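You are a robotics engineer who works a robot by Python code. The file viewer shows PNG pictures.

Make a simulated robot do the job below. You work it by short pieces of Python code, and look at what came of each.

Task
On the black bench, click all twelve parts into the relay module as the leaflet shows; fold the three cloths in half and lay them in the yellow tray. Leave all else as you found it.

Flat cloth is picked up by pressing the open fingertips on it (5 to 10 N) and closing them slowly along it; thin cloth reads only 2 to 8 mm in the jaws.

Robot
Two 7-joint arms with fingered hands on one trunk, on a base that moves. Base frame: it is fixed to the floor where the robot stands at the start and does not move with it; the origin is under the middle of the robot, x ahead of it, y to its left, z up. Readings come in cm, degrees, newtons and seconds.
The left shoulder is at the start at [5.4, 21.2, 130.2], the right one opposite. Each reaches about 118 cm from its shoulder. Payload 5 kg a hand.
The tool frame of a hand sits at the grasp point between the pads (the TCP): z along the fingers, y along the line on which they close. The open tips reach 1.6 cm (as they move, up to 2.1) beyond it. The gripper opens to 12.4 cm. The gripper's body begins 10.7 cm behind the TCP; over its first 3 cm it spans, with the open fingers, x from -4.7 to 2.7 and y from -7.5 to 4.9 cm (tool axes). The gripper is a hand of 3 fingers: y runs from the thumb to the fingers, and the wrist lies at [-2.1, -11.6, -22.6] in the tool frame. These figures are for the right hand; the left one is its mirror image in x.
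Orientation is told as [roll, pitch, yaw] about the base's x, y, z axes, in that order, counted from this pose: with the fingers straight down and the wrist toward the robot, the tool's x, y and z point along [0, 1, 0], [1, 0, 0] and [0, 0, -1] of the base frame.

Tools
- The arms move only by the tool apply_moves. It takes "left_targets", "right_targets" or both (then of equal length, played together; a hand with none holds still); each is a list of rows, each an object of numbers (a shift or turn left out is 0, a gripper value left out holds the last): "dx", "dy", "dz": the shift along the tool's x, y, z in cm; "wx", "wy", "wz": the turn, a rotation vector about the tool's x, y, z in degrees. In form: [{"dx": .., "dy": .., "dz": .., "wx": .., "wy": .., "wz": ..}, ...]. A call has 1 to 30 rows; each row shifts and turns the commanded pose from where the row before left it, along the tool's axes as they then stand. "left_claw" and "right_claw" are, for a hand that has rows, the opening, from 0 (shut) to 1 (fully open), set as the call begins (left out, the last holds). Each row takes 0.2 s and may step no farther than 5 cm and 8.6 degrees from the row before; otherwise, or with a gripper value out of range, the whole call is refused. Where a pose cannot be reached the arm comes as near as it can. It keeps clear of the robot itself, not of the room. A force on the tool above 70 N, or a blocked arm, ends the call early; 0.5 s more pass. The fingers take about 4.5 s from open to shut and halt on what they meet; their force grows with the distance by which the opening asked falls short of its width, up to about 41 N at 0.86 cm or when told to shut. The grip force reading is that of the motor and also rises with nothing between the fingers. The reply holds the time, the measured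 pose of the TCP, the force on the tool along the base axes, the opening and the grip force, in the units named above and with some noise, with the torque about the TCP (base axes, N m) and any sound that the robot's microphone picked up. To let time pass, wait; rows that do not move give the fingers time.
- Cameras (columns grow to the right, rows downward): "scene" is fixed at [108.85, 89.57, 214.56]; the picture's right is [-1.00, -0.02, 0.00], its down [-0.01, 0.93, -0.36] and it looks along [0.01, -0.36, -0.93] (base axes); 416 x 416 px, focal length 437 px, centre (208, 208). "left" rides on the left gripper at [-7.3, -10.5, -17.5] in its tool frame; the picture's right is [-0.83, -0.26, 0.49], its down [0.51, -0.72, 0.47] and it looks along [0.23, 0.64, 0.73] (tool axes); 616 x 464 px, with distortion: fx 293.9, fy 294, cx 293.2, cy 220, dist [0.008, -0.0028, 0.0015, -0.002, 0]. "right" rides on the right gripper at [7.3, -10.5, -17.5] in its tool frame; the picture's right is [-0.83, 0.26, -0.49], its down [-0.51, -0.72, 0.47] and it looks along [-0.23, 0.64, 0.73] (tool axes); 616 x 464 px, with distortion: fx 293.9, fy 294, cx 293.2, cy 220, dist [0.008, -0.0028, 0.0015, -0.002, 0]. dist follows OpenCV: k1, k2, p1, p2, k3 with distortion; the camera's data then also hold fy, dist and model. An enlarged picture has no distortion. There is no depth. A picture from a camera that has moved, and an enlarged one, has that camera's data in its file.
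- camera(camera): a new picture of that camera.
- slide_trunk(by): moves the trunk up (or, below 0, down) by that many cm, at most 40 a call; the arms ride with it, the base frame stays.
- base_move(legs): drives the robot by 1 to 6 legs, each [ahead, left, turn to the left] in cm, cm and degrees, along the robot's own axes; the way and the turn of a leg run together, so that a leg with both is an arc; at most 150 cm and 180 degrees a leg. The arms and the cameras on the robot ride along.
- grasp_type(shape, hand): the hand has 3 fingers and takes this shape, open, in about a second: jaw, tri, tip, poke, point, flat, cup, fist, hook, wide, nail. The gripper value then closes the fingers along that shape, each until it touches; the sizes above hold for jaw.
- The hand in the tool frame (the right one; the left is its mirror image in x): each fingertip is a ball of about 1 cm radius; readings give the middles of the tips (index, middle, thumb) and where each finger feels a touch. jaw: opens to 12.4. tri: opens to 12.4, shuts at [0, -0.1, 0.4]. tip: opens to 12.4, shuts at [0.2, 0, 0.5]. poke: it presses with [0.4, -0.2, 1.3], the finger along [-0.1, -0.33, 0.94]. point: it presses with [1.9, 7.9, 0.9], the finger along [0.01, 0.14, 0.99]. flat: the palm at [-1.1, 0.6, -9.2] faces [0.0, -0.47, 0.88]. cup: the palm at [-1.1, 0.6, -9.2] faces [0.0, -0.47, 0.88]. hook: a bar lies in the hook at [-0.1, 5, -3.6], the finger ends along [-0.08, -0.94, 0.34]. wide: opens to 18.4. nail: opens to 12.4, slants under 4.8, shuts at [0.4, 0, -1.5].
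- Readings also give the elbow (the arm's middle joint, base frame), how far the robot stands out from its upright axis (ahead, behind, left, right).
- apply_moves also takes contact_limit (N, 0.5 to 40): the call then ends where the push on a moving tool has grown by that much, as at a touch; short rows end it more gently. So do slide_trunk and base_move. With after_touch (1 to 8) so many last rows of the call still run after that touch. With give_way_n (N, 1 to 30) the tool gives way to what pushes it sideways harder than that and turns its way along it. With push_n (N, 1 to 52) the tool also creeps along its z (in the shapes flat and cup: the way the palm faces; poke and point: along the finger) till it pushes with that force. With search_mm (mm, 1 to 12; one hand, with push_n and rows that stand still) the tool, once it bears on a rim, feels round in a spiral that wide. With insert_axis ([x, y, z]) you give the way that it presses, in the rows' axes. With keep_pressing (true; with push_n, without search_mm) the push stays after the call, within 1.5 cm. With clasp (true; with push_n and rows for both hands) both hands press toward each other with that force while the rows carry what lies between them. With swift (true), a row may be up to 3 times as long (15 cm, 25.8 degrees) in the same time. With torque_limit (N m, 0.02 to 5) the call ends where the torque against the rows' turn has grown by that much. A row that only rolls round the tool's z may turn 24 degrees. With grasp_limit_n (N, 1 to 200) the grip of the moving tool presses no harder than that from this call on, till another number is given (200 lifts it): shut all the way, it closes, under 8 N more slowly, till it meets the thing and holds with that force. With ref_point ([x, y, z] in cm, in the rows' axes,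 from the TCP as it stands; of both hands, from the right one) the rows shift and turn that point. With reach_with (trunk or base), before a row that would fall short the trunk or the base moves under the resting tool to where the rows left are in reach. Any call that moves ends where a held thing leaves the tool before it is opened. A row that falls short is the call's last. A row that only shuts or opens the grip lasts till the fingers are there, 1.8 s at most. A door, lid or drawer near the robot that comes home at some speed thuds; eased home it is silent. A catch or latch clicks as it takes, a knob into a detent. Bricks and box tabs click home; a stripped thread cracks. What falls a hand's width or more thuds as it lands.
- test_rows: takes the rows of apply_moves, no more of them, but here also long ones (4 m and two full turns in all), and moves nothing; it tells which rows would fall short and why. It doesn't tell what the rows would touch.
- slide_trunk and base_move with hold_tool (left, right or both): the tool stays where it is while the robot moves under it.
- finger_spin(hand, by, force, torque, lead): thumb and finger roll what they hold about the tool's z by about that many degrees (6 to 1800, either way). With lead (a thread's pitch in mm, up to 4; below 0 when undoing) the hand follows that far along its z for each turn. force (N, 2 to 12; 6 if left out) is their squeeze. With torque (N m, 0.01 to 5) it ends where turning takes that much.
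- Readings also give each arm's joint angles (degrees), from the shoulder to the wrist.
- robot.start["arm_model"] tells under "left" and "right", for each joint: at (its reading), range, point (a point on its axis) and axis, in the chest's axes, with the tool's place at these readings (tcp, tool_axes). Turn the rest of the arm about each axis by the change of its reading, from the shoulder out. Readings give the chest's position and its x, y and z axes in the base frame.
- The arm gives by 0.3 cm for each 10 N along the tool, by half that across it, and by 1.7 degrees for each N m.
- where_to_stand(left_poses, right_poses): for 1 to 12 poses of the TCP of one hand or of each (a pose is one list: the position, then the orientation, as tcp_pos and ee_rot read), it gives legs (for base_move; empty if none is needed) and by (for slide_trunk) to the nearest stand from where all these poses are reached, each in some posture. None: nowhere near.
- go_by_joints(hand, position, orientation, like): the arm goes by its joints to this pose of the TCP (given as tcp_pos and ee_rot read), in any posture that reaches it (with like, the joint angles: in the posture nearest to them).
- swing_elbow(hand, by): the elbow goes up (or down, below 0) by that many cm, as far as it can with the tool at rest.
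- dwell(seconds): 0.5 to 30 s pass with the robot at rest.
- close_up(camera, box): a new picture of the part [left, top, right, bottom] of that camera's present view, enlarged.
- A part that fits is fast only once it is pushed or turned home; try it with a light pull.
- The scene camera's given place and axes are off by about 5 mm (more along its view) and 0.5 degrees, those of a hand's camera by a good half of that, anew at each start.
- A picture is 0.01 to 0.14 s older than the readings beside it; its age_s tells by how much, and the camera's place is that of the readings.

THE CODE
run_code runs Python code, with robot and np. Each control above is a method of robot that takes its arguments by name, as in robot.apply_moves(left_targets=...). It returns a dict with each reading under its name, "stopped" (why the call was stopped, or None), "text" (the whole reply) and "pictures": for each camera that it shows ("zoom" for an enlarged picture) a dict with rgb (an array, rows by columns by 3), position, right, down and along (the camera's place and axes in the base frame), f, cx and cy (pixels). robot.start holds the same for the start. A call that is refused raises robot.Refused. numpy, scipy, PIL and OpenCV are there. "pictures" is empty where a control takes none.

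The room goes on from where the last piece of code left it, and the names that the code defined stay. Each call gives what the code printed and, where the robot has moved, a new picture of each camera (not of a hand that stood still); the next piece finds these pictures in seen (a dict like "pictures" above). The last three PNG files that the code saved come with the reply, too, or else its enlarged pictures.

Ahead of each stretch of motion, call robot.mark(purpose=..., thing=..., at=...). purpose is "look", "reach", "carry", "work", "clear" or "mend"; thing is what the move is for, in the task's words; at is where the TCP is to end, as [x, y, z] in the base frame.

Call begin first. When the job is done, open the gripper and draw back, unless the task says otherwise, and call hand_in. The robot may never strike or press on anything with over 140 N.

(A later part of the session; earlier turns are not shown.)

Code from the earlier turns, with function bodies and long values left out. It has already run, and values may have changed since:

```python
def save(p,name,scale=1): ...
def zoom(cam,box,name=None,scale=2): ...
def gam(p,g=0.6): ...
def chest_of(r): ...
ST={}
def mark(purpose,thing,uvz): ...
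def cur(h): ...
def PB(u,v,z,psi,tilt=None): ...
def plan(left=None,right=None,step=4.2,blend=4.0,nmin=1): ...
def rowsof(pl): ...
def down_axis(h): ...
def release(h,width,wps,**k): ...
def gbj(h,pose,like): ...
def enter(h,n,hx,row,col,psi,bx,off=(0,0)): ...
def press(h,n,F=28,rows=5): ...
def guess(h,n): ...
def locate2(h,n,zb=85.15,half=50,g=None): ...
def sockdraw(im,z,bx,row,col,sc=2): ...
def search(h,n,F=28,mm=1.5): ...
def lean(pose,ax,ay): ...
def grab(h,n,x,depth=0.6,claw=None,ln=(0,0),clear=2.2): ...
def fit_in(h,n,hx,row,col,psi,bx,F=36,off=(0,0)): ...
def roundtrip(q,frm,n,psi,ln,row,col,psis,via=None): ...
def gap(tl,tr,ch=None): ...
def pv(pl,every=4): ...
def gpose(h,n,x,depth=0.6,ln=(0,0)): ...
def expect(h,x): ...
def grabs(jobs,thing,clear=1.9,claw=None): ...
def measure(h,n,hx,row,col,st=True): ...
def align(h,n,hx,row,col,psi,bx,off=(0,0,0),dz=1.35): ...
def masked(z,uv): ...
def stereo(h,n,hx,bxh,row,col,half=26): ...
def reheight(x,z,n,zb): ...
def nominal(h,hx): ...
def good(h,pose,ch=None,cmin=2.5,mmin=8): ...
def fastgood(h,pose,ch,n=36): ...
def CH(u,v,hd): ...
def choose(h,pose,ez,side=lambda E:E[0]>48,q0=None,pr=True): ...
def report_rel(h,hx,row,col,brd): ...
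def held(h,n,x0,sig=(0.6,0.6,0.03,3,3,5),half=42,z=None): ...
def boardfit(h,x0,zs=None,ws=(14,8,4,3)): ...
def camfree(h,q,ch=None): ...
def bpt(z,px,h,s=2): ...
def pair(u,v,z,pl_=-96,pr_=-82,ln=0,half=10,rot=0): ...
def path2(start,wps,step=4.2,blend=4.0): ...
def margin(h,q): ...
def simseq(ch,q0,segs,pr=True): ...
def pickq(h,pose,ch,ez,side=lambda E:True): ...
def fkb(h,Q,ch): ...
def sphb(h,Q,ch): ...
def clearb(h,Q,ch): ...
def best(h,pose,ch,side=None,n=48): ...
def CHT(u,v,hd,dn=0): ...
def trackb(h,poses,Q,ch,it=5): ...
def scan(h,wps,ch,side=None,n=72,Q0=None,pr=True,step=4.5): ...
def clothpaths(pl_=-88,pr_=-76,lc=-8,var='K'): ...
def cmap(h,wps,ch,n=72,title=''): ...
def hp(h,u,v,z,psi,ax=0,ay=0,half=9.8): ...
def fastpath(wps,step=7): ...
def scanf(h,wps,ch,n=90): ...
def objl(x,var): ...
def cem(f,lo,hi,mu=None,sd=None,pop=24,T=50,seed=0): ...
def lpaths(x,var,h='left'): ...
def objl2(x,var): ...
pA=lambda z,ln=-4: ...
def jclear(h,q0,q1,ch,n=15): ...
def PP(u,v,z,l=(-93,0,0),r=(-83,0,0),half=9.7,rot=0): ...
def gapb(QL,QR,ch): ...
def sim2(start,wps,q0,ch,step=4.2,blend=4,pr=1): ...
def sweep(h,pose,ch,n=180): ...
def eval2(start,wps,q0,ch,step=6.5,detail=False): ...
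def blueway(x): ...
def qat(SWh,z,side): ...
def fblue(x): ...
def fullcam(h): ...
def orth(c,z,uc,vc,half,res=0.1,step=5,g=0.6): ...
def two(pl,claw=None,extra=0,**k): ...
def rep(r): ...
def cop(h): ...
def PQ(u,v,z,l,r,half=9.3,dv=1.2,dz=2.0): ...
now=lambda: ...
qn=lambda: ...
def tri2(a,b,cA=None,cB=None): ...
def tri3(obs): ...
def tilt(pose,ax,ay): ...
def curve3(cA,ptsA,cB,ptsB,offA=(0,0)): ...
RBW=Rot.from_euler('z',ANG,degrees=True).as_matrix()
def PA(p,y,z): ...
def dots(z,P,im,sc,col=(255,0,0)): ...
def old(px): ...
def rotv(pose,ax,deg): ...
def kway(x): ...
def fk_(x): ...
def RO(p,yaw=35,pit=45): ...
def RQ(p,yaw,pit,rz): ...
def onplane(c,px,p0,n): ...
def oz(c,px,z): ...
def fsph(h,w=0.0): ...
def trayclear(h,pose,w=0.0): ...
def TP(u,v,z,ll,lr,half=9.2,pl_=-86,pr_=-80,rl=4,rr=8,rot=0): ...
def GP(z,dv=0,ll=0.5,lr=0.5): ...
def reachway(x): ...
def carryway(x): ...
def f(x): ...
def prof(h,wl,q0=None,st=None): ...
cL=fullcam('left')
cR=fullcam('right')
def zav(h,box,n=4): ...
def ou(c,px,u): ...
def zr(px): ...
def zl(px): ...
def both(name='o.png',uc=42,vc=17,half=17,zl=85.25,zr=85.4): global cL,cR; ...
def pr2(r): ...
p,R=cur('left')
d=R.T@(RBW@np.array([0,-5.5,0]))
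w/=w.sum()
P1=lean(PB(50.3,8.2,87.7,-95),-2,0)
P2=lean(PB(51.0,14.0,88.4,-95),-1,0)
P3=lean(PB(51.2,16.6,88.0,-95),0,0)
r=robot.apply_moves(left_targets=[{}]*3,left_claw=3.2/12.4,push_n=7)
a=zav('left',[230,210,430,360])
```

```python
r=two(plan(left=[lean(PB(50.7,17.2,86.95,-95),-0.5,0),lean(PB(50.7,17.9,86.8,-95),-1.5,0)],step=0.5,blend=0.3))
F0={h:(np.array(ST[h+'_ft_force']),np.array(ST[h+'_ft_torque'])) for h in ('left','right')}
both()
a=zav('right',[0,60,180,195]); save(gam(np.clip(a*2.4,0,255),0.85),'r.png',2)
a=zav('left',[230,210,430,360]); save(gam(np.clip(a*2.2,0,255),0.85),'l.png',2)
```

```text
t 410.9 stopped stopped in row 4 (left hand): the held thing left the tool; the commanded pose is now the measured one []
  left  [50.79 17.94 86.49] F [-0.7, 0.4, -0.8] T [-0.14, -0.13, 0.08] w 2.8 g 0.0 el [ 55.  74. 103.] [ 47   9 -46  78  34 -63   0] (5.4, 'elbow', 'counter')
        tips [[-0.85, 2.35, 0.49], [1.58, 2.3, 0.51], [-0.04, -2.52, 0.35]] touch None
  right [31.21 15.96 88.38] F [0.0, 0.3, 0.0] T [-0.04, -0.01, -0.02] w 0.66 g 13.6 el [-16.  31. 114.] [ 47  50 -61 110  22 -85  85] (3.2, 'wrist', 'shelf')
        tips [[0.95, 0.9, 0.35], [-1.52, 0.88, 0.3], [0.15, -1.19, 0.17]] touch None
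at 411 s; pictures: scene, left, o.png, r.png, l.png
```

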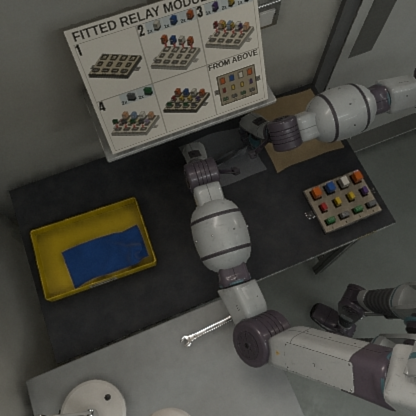

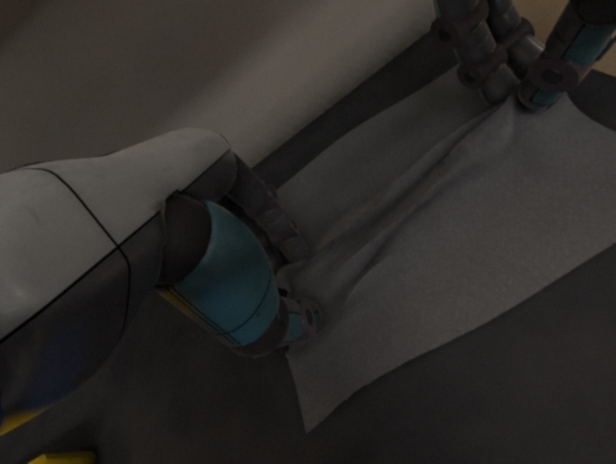

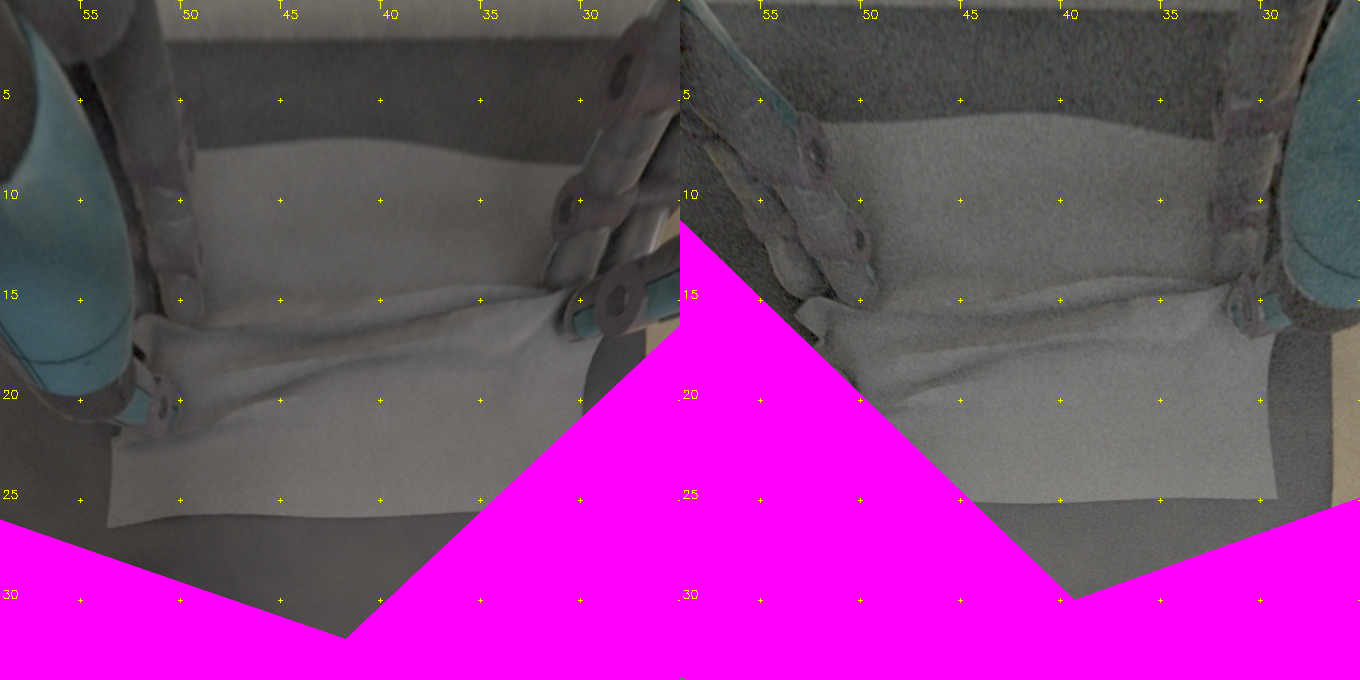

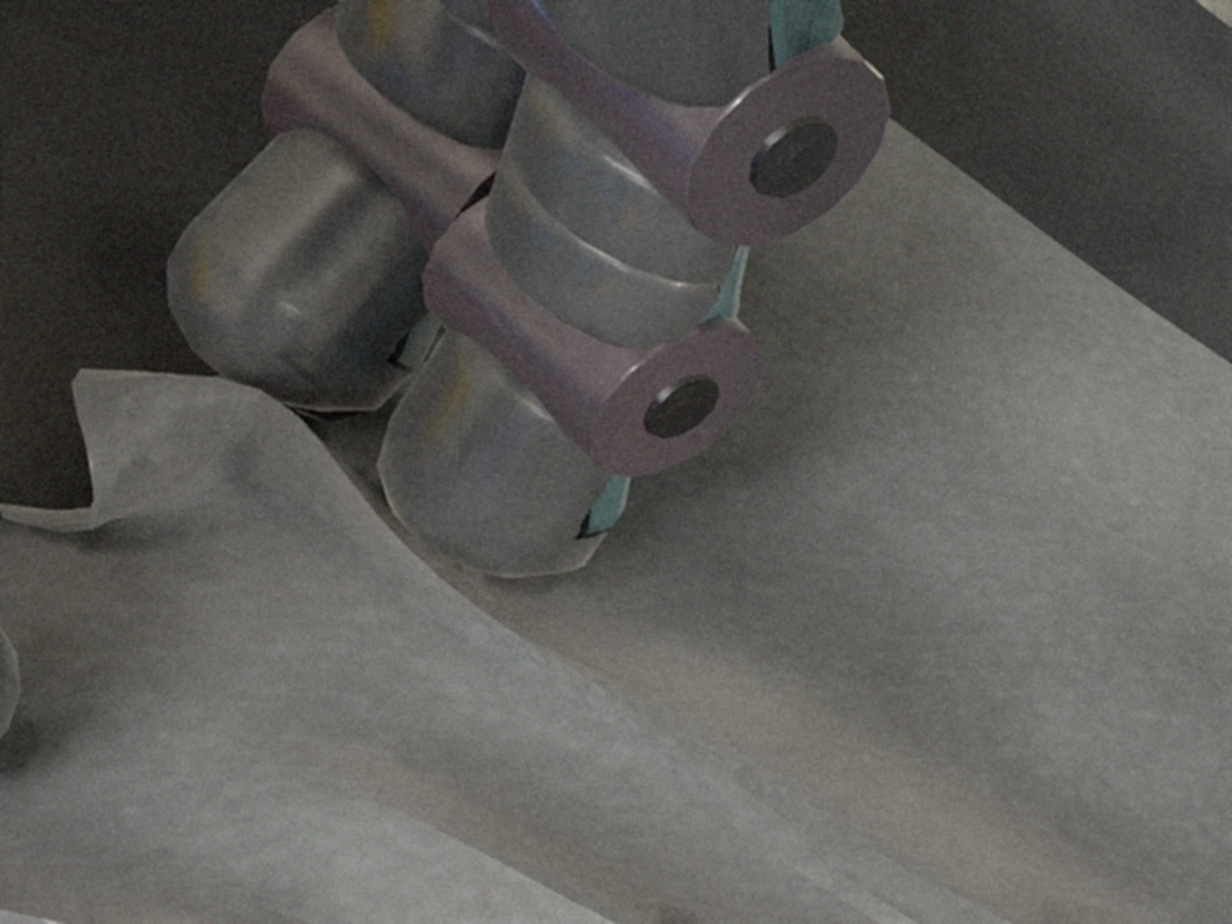

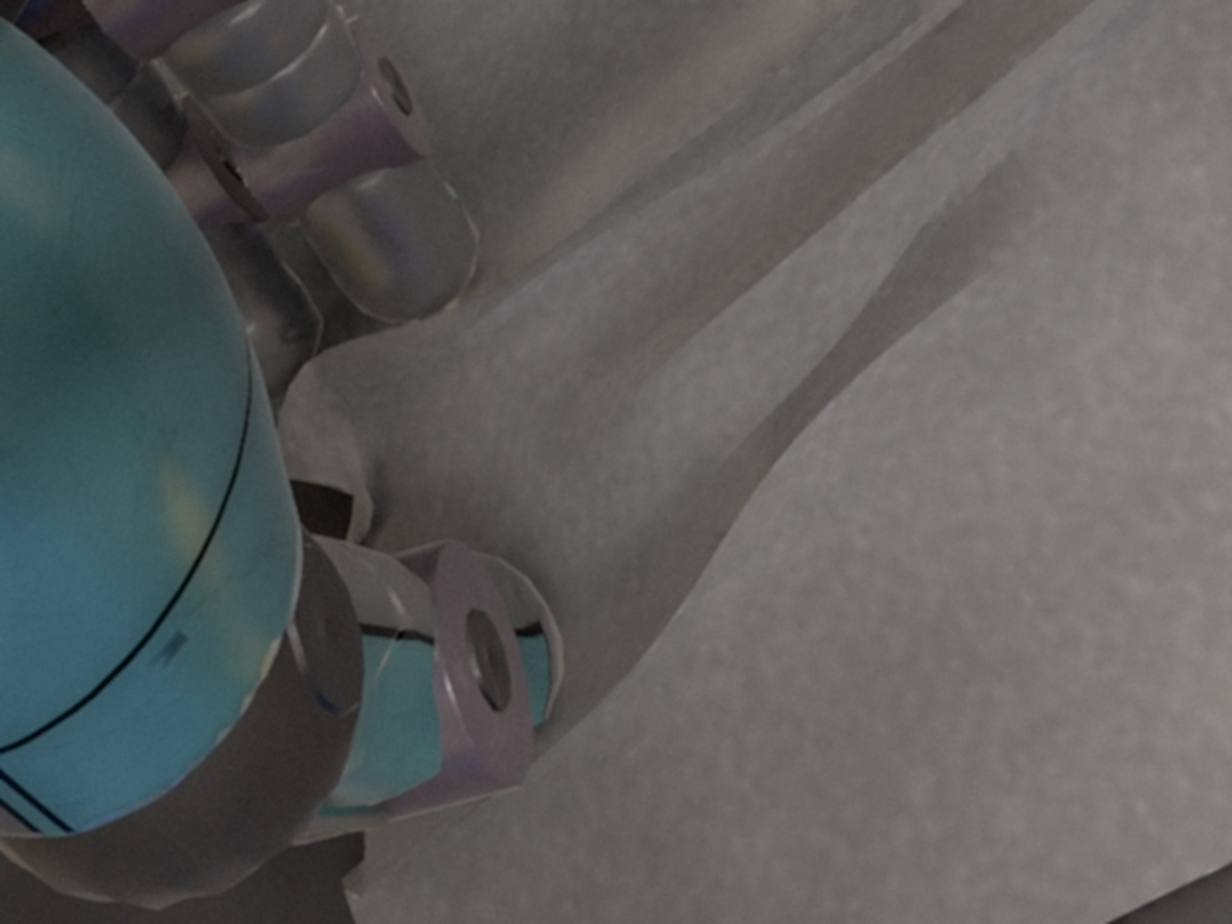

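```python
r=robot.apply_moves(left_targets=[{}]*2,push_n=7); rep(r); print(cop('left'))
r=robot.apply_moves(left_targets=[{'dy':0.45,'dz':0.08},{'dy':0.45,'dz':0.08},{'dy':0.35,'dz':0.03},{}],left_claw=2.0/12.4,push_n=7); rep(r); pr2(r); print(cop('left'))
both()
a=zav('right',[0,60,180,195]); save(gam(np.clip(a*2.4,0,255),0.85),'r.png',2)
a=zav('left',[230,210,430,360]); save(gam(np.clip(a*2.2,0,255),0.85),'l.png',2)
```

```text
t 412.2 stopped None []
  left  [50.78 17.91 86.35] F [-0.7, 1.7, 10.9] T [0.2, 0.05, 0.04] w 3.14 g 0.0 el [ 55.  73. 103.] [ 48   9 -46  78  34 -63  -1] (5.6, 'elbow', 'counter')
        tips [[-0.88, 2.52, 0.48], [1.55, 2.61, 0.5], [0.01, -2.73, 0.23]] touch [None, None, [-0.52, -3.09, 1.6]]
  right [31.16 16.06 88.37] F [0.1, 0.0, -0.1] T [0.0, -0.02, 0.0] w 0.66 g 13.3 el [-16.  31. 114.] [ 47  50 -61 110  22 -85  85] (3.3, 'wrist', 'shelf')
        tips [[0.95, 0.9, 0.35], [-1.52, 0.88, 0.3], [0.15, -1.19, 0.17]] touch None
[-0.6  -3.1  11.72]
t 413.6 stopped None []
  left  [50.68 16.68 86.17] F [-0.6, 0.5, 0.8] T [-0.15, -0.1, 0.07] w 1.58 g 2.8 el [ 55.  72. 103.] [ 48   8 -46  76  34 -62  -1] (5.9, 'elbow', 'counter')
        tips [[-0.8, 1.1, 0.37], [1.61, 1.69, 0.48], [-0.03, -1.19, 0.08]] touch [None, None, [-0.61, -1.47, 1.48]]
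  right [31.22 15.97 88.49] F [0.1, 0.2, -0.1] T [-0.02, -0.01, 0.0] w 0.66 g 13.0 el [-16.  31. 114.] [ 48  50 -61 110  22 -85  85] (3.1, 'wrist', 'shelf')
        tips [[0.95, 0.9, 0.35], [-1.52, 0.88, 0.3], [0.15, -1.19, 0.17]] touch None
[-2.11  0.03  1.6 ]
at 414 s; pictures: scene, left, o.png, r.png, l.png
```

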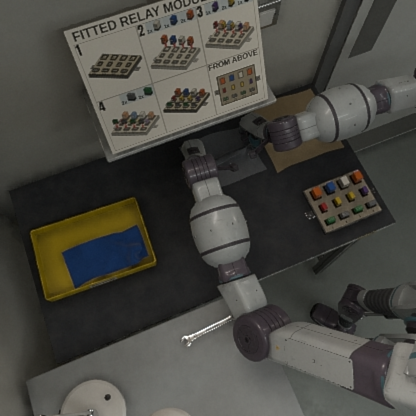

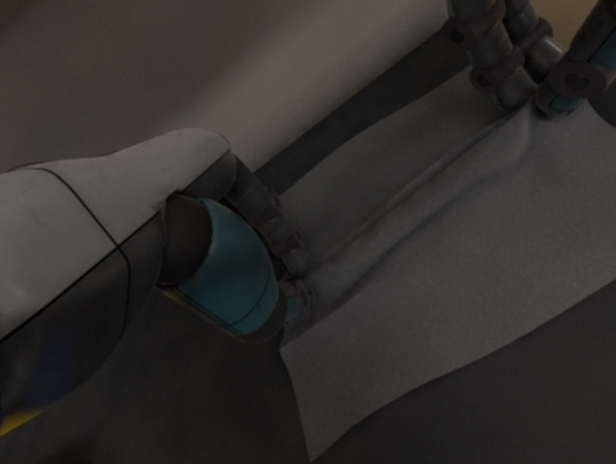

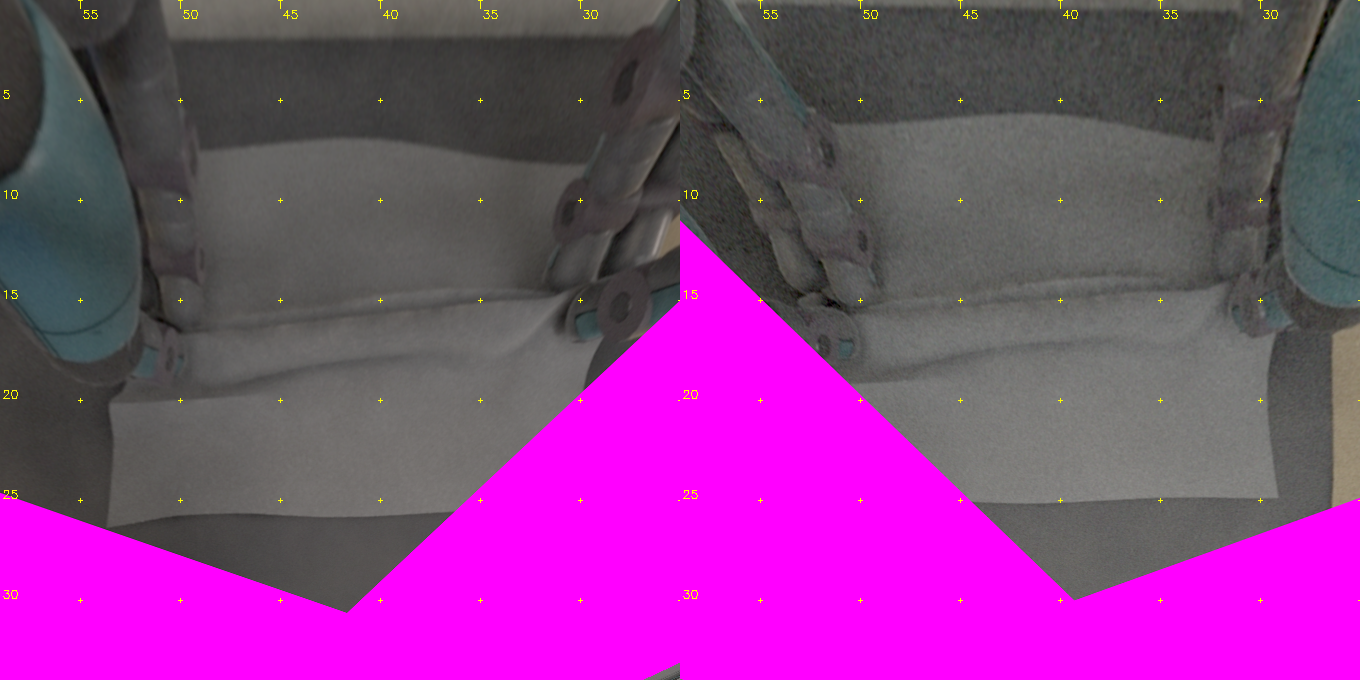

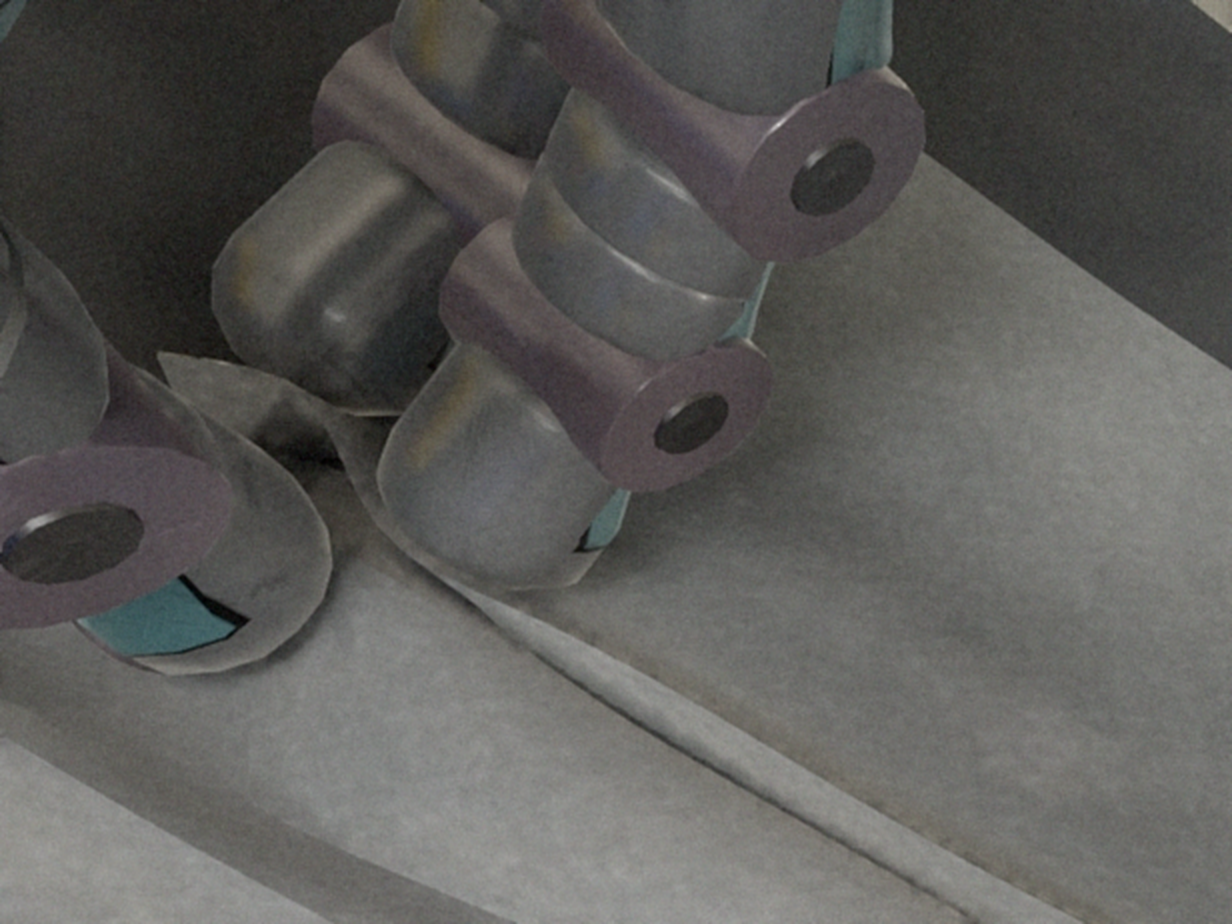

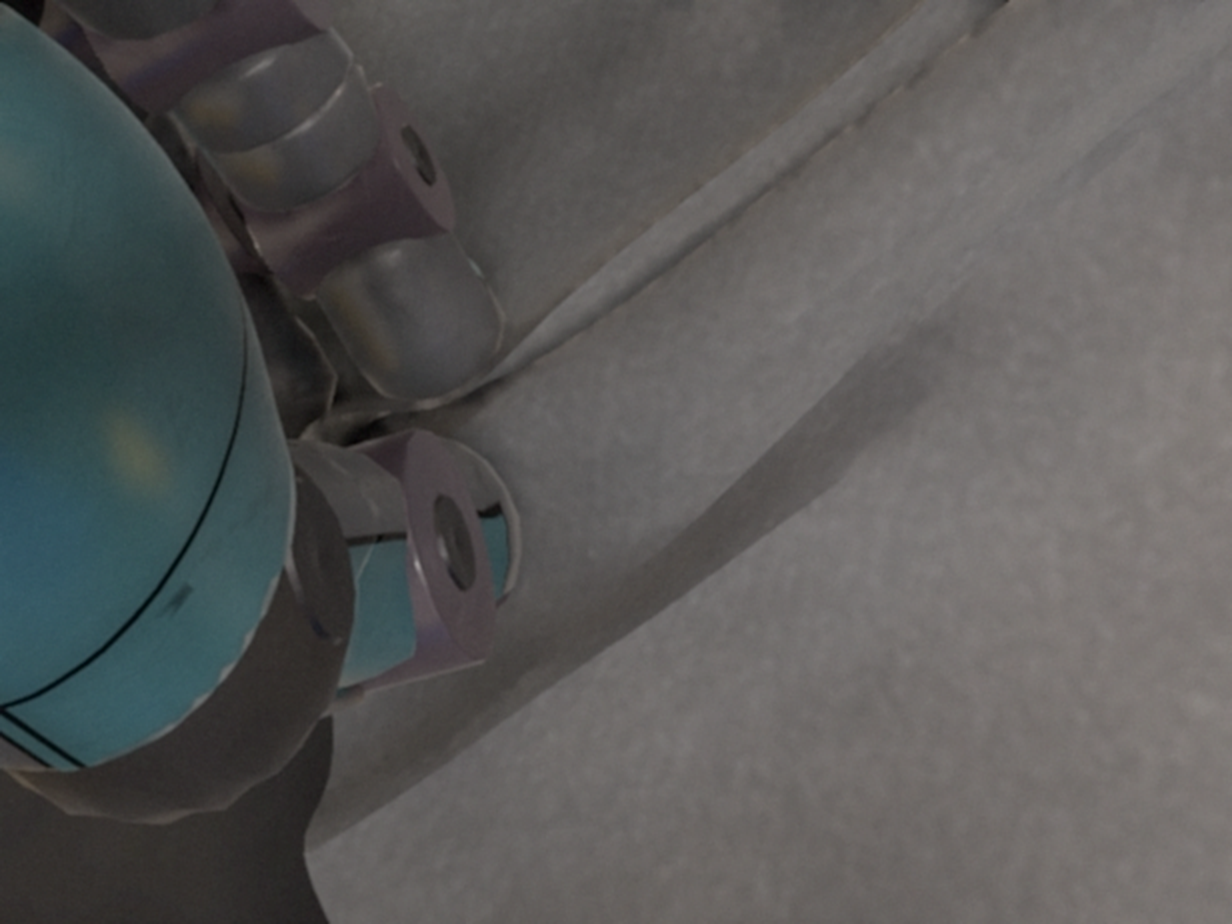

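```python
r=robot.apply_moves(left_targets=[{}]*2,left_claw=0,push_n=4,grasp_limit_n=13); rep(r); pr2(r)
r=robot.apply_moves(left_targets=[{'dz':-0.6,'dx':-0.2},{'dz':-0.8,'dx':-0.3},{'dz':-0.9,'dx':-0.2},{}]); rep(r)
both()
a=zav('right',[0,40,200,190]); save(gam(np.clip(a*2.4,0,255),0.85),'r.png',2)
a=zav('left',[230,210,430,360]); save(gam(np.clip(a*2.2,0,255),0.85),'l.png',2)
```

```text
t 414.6 stopped None []
  left  [50.69 16.59 86.21] F [0.5, -0.2, 4.1] T [-0.19, -0.08, 0.08] w 1.02 g 13.1 el [ 55.  72. 103.] [ 48   8 -46  76  34 -62  -1] (5.9, 'elbow', 'counter')
        tips [[-0.99, 1.07, 0.38], [1.64, 1.11, 0.32], [0.02, -0.97, 0.08]] touch None
  right [31.22 15.96 88.41] F [0.2, 0.2, -0.2] T [-0.01, -0.02, 0.0] w 0.66 g 13.8 el [-16.  31. 114.] [ 47  50 -61 110  22 -85  85] (3.1, 'wrist', 'shelf')
        tips [[0.95, 0.9, 0.35], [-1.52, 0.88, 0.3], [0.15, -1.19, 0.17]] touch None
    left_mean force: [-0.19, 0.23, 3.53]
    right_mean force: [0.17, 0.21, -0.2]
t 415.9 stopped None []
  left  [49.99 16.78 88.28] F [-0.5, 0.5, -0.8] T [-0.15, -0.09, 0.06] w 0.27 g 13.3 el [ 55.  72. 104.] [ 49   8 -46  78  34 -65   0] (6.0, 'wrist', 'shelf')
        tips [[-0.84, 0.88, 0.5], [1.47, 0.79, 0.29], [0.02, -0.78, 0.23]] touch None
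  right [31.23 15.93 88.43] F [0.1, 0.2, -0.2] T [-0.04, -0.01, -0.01] w 0.66 g 13.0 el [-16.  31. 114.] [ 47  50 -61 110  22 -85  85] (3.2, 'wrist', 'shelf')
        tips [[0.95, 0.9, 0.35], [-1.52, 0.88, 0.3], [0.15, -1.19, 0.17]] touch None
at 416 s; pictures: scene, left, o.png, r.png, l.png
```

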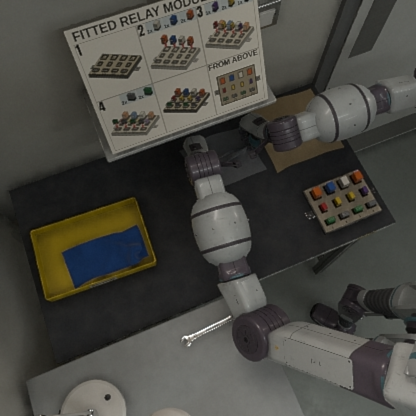

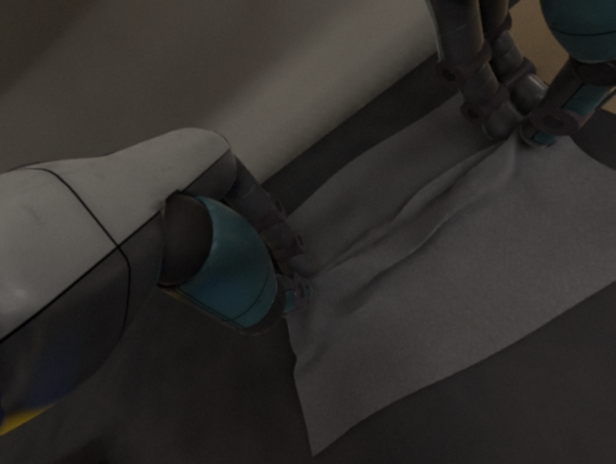

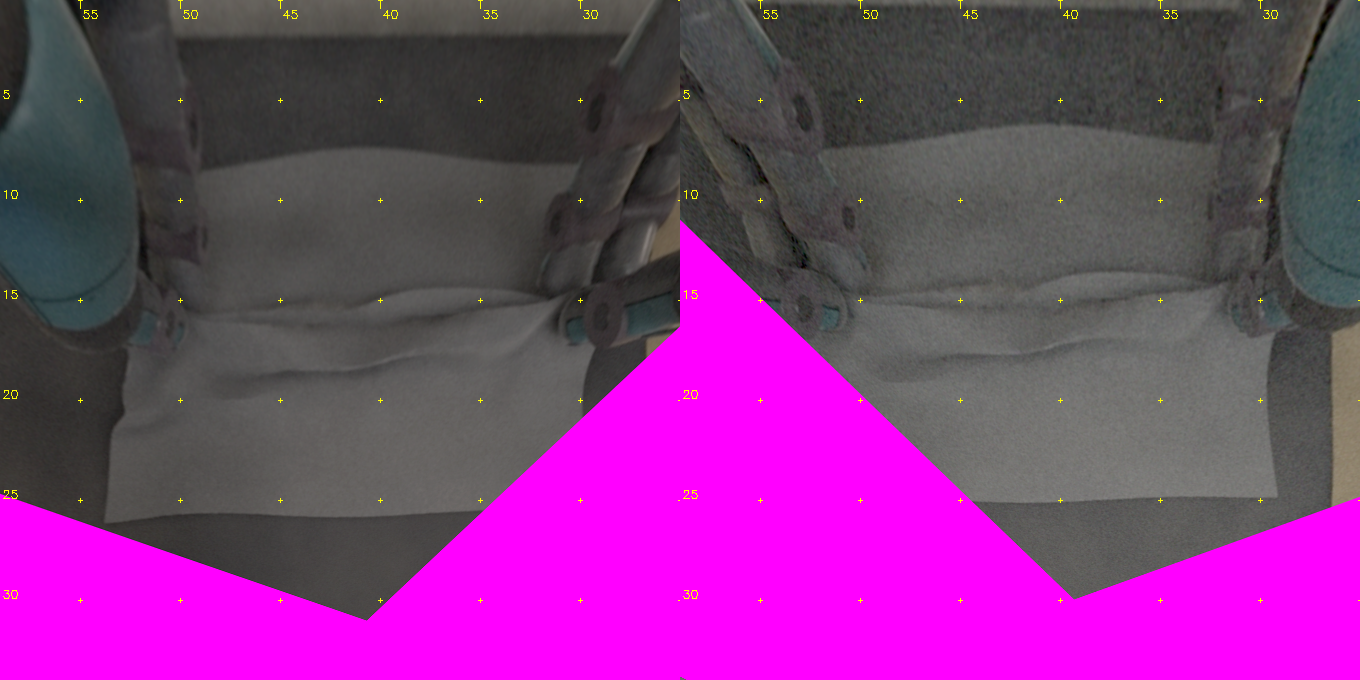

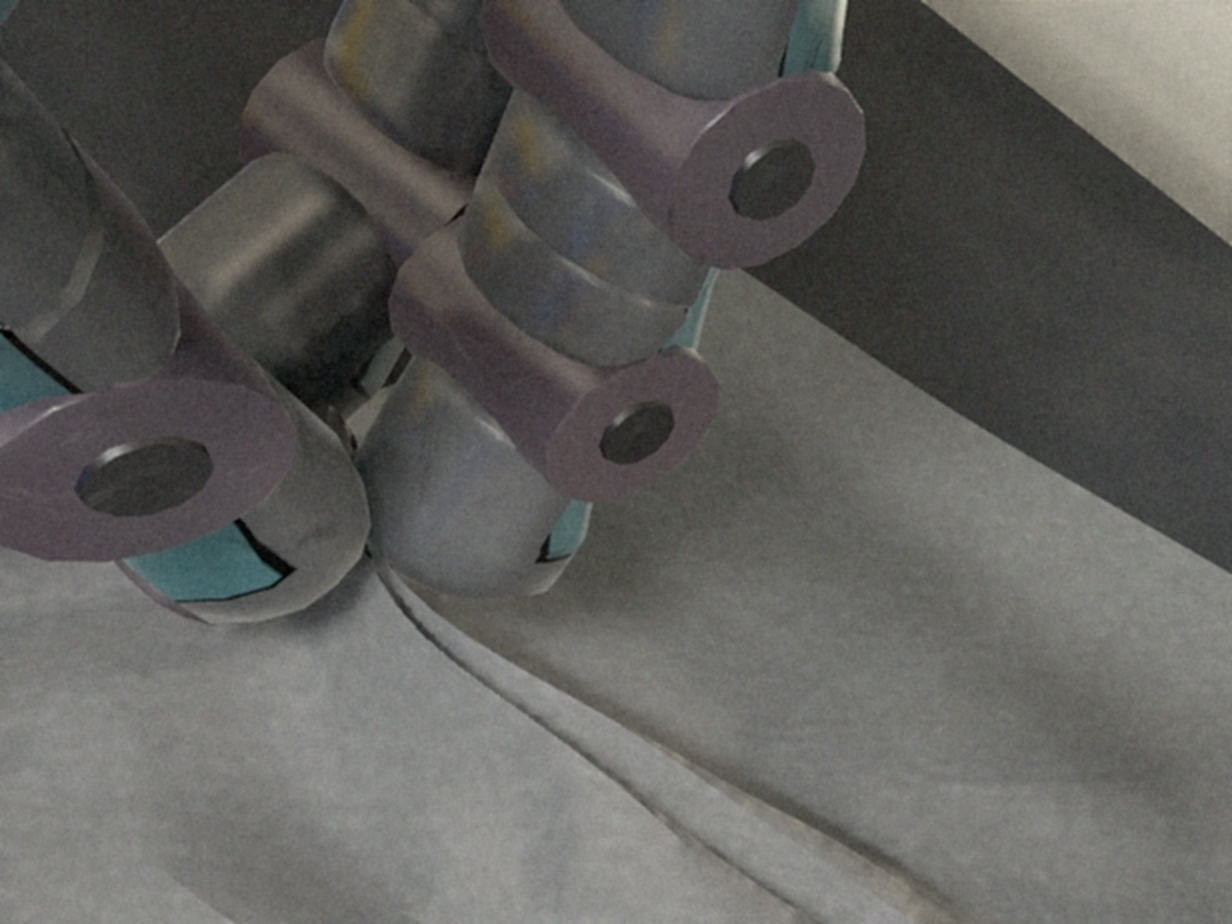

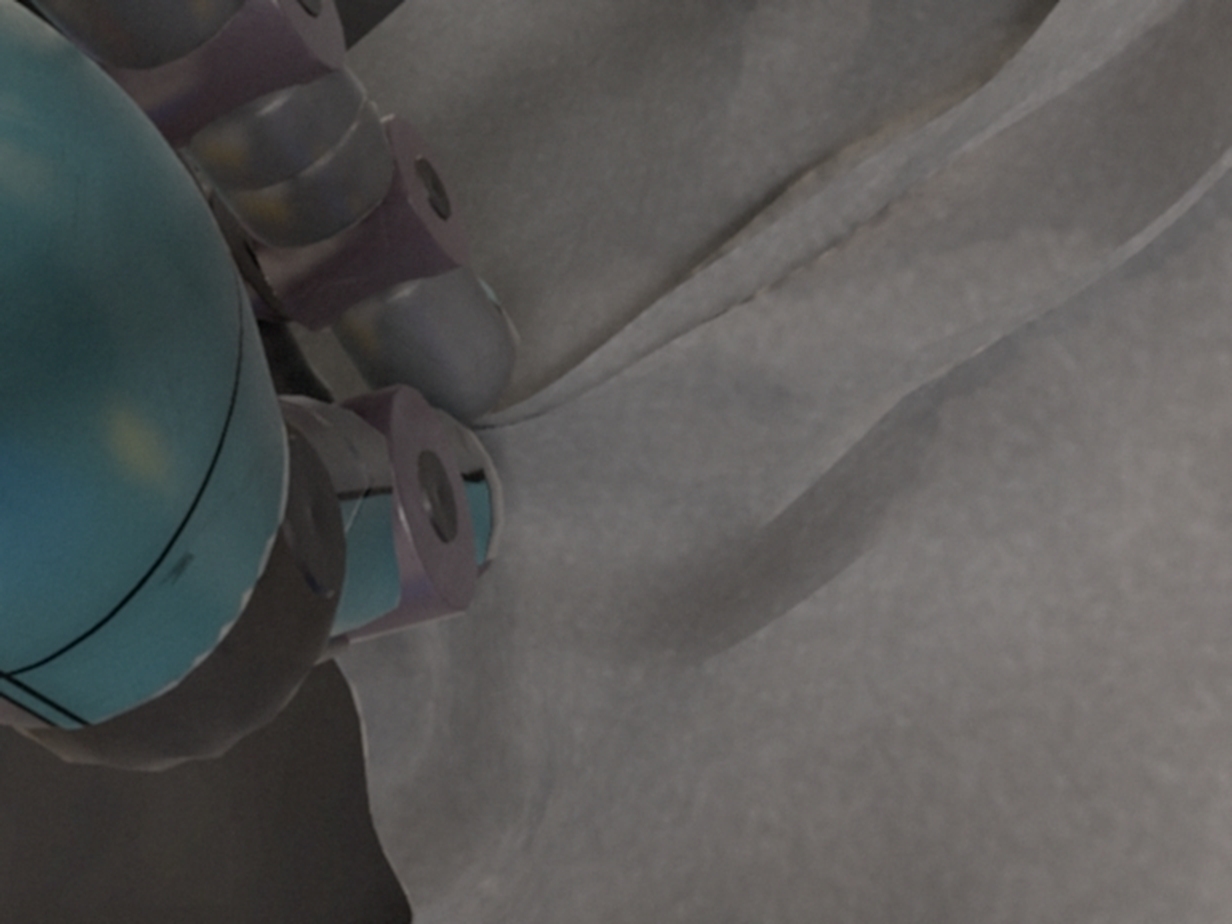

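```python
ch=chest_of(ST)
L1=TP(42.5,21.5,93,-2,-6,pl_=-94.5,pr_=-83,rl=0,rr=1,half=9.3,rot=0)
L2=TP(52,27.5,99,-6,-11,pl_=-94,pr_=-83,rl=0,rr=7,half=9.3)
L3=TP(73.2,27,100,-24,-20,pl_=-88,pr_=-80,rl=2,rr=7,half=9.3)
L4=TP(88.5,24.5,99.5,-28,-28,rot=-2,half=9.3)
q=sim2(now(),[L1,L2],qn(),ch,step=2.5); q=sim2(L2,[L3,L4],q,ch)
pl=path2(now(),[L1,L2],step=2.2)
print(len(pl['left']),robot.test_rows(**rowsof(pl))['text'].split('\n')[0])
print(np.round([np.linalg.norm(a[0]-b[0]) for a,b in zip(pl['left'],pl['right'])],1))
```

```text
left  clear 6.1 ('palm', 'shelf') @8/10 marg 32 j2 @0 q4 79..97 end [ 46  24 -37  97  45 -71  -2] [ 63  83 105]
  right clear 3.3 ('wrist', 'shelf') @0/10 marg 12 j6 @9 q4 111..121 end [  52   38  -64  121    8 -103   94] [ -6  31 111]
  gap (np.float64(1.8), 'cam', 'cam', 0)
  left  clear 4.3 ('elbow', 'lampH') @10/11 marg 43 j4 @10 q4 45..96 end [ 60  24 -22  45  80 -46 -60] [ 68  78 114]
  right clear 6.5 ('palm', 'shelf') @0/11 marg 12 j6 @0 q4 62..120 end [ 68  -3 -74  62  -9 -88  97] [ 28  41 115]
  gap (np.float64(2.6), 'cam', 'cam', 10)
11 every row is in reach
[18.8 18.7 18.7 18.7 18.7 18.7 18.7 18.7 18.6 18.6 18.6]
at 416 s; pictures: scene
```

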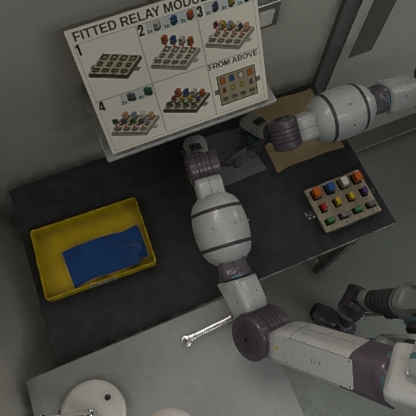

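```python
mark('carry','grey cloth',(61.3,27.5,99))
r=two(pl)
cL=fullcam('left'); cR=fullcam('right')
save(gam(cL['rgb'],0.5),'l.png',2); save(gam(cR['rgb'],0.45),'r.png',2)
z=zoom('scene',[140,110,290,250]); save(gam(z,0.5),'z.png',2)
```

```text
t 418.8 stopped None []
  left  [61.27 27.48 99.01] F [-0.6, 0.3, -1.0] T [-0.12, -0.1, 0.07] w 0.21 g 13.3 el [ 63.  83. 105.] [ 46  24 -36  96  45 -71  -2] (6.1, 'palm', 'shelf')
        tips [[-0.81, 0.87, 0.48], [1.47, 0.79, 0.29], [0.02, -0.78, 0.23]] touch None
  right [42.64 27.06 99.1 ] F [-0.1, 0.0, -0.2] T [0.0, -0.04, 0.0] w 0.66 g 12.9 el [ -6.  31. 111.] [  52   38  -63  121    8 -103   93] (6.5, 'palm', 'shelf')
        tips [[0.95, 0.9, 0.35], [-1.52, 0.88, 0.3], [0.15, -1.19, 0.17]] touch None
at 419 s; pictures: scene, right, left, l.png, r.png, z.png
```

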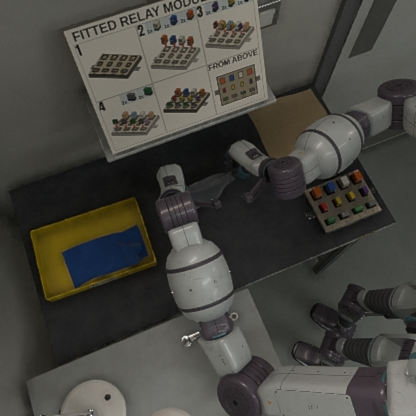

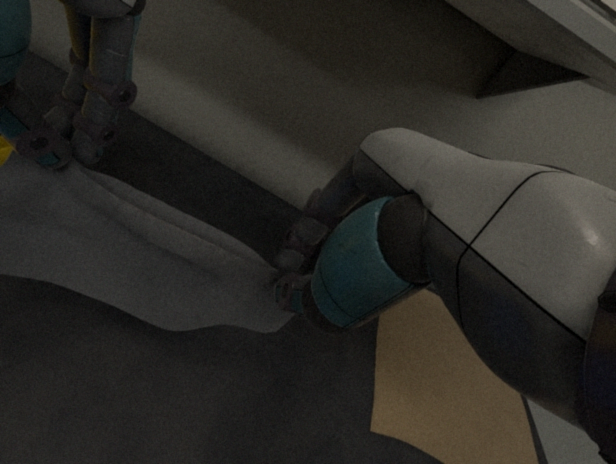

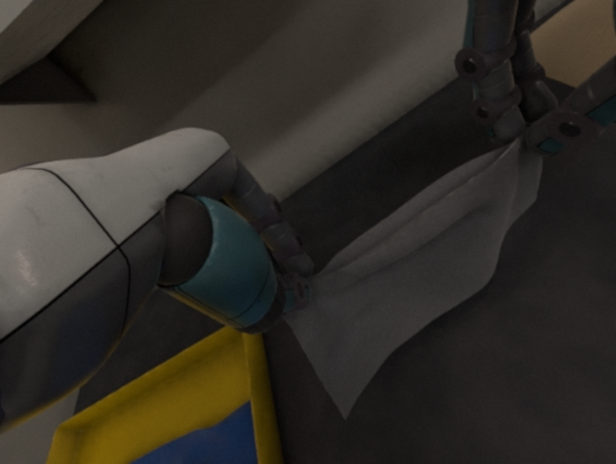

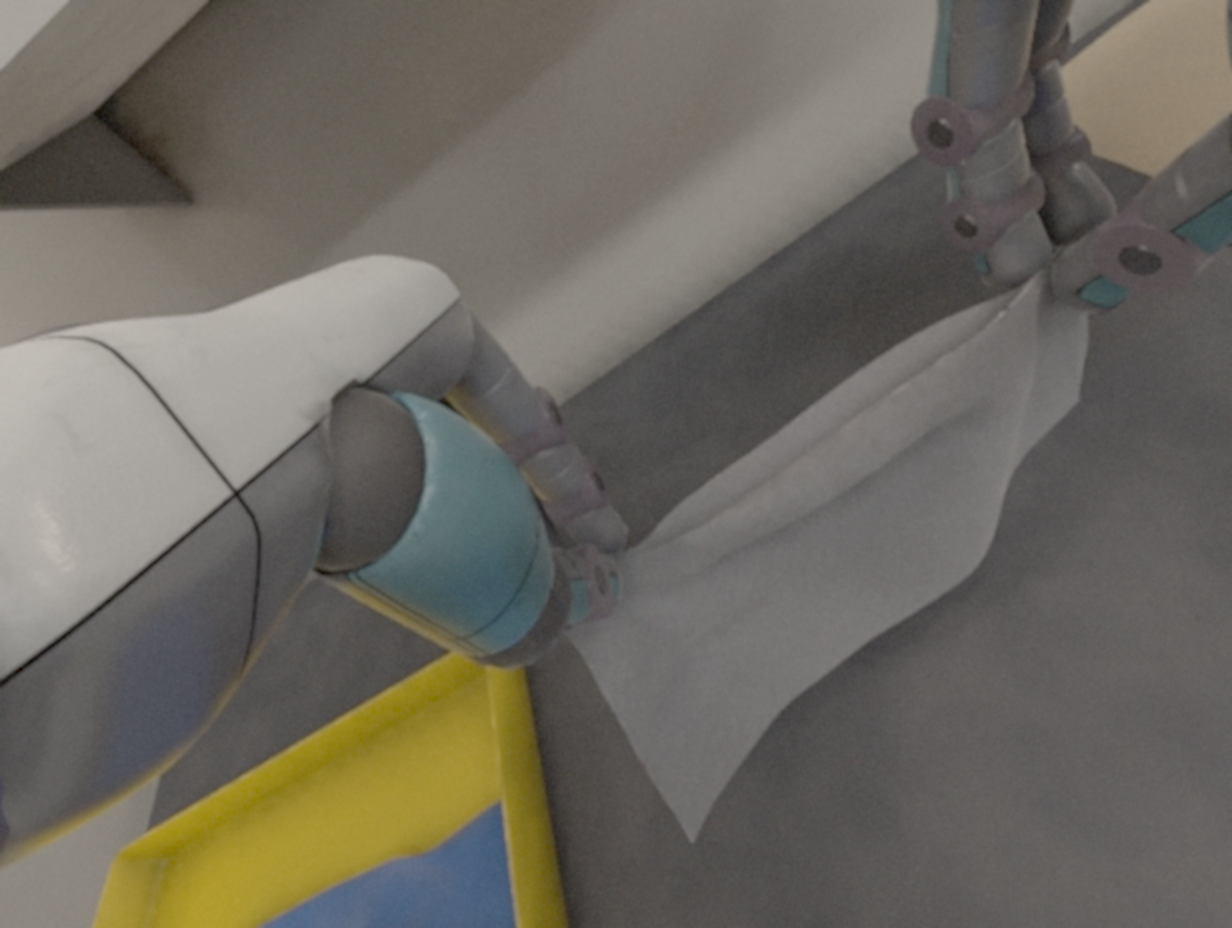

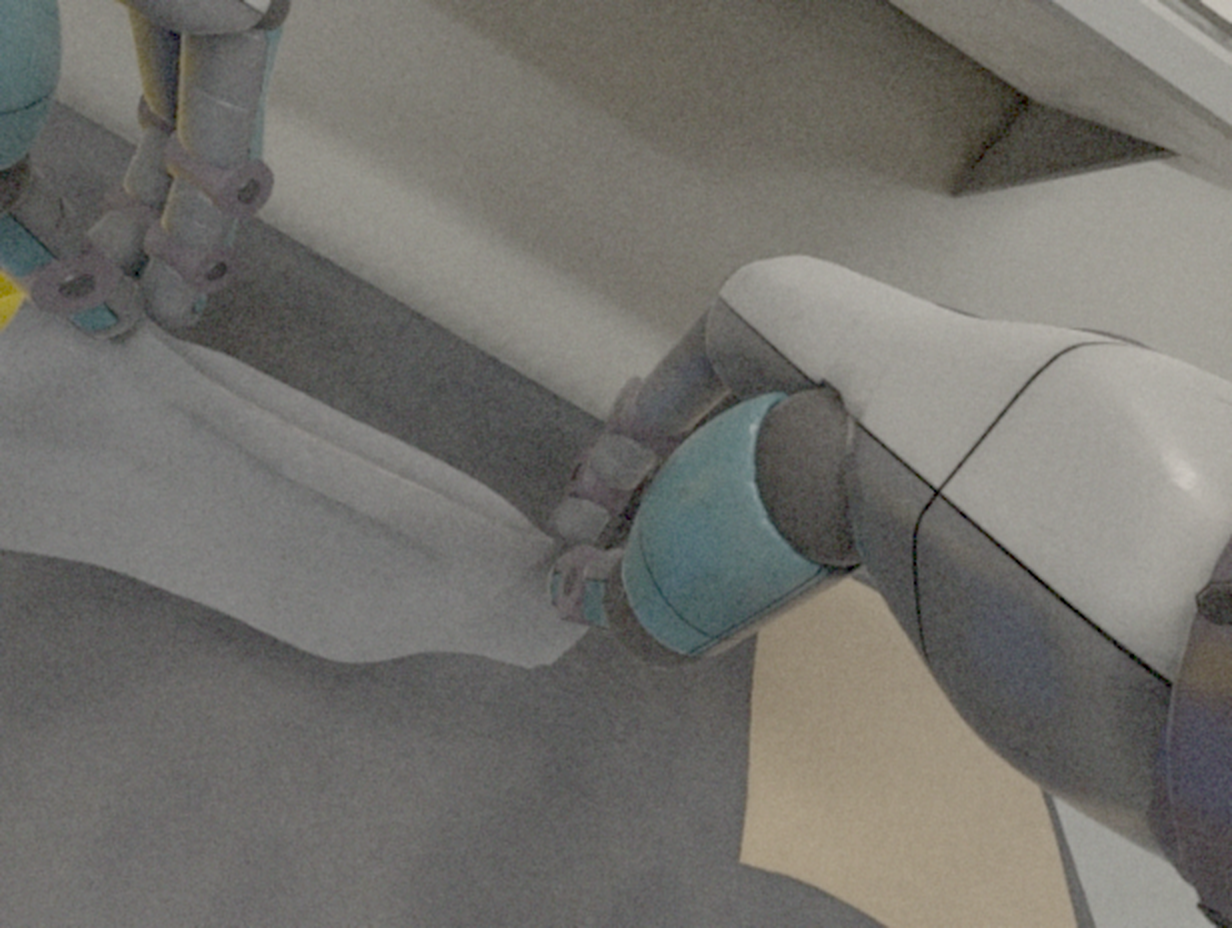

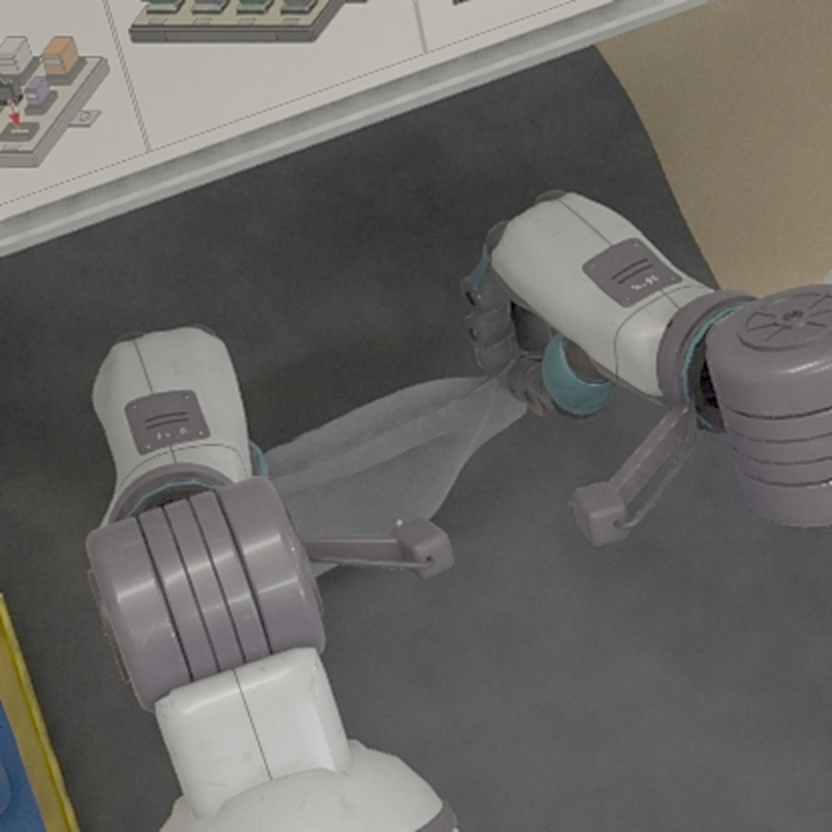

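```python
print('FR corner',tri2((540,200),(270,333),cL,cR))
print('bulge',tri2((490,283),(175,331),cL,cR))
print('FL',[oz(cL,(346,420),z) for z in (85.5,87,88.5,90)])
print('hem mid',[oz(cL,(440,315),z) for z in (85.5,87,88.5,90)],[oz(cR,(110,306),z) for z in (85.5,87,88.5,90)])
print('back ridge',tri2((425,190),(180,208),cL,cR))
z=zoom('scene',[140,110,290,250]); save(orth(z,88,52,28,16,res=0.04,g=0.5),'o.png')
```

```text
FR corner (array([41.2, 26.3, 89.2]), np.float64(1.04))
bulge (array([48.8, 30. , 88.7]), np.float64(0.97))
FL [array([65.6, 33.6, 85.5]), array([65.1, 33.9, 87. ]), array([64.5, 34.3, 88.5]), array([64. , 34.6, 90. ])]
hem mid [array([53.5, 29.7, 85.5]), array([53.6, 30.2, 87. ]), array([53.6, 30.8, 88.5]), array([53.7, 31.3, 90. ])] [array([55.3, 28.9, 85.5]), array([54.8, 29.5, 87. ]), array([54.4, 30.1, 88.5]), array([53.9, 30.7, 90. ])]
back ridge (array([ 51.1,  29.8, 102.4]), np.float64(0.33))
at 419 s; pictures: o.png
```

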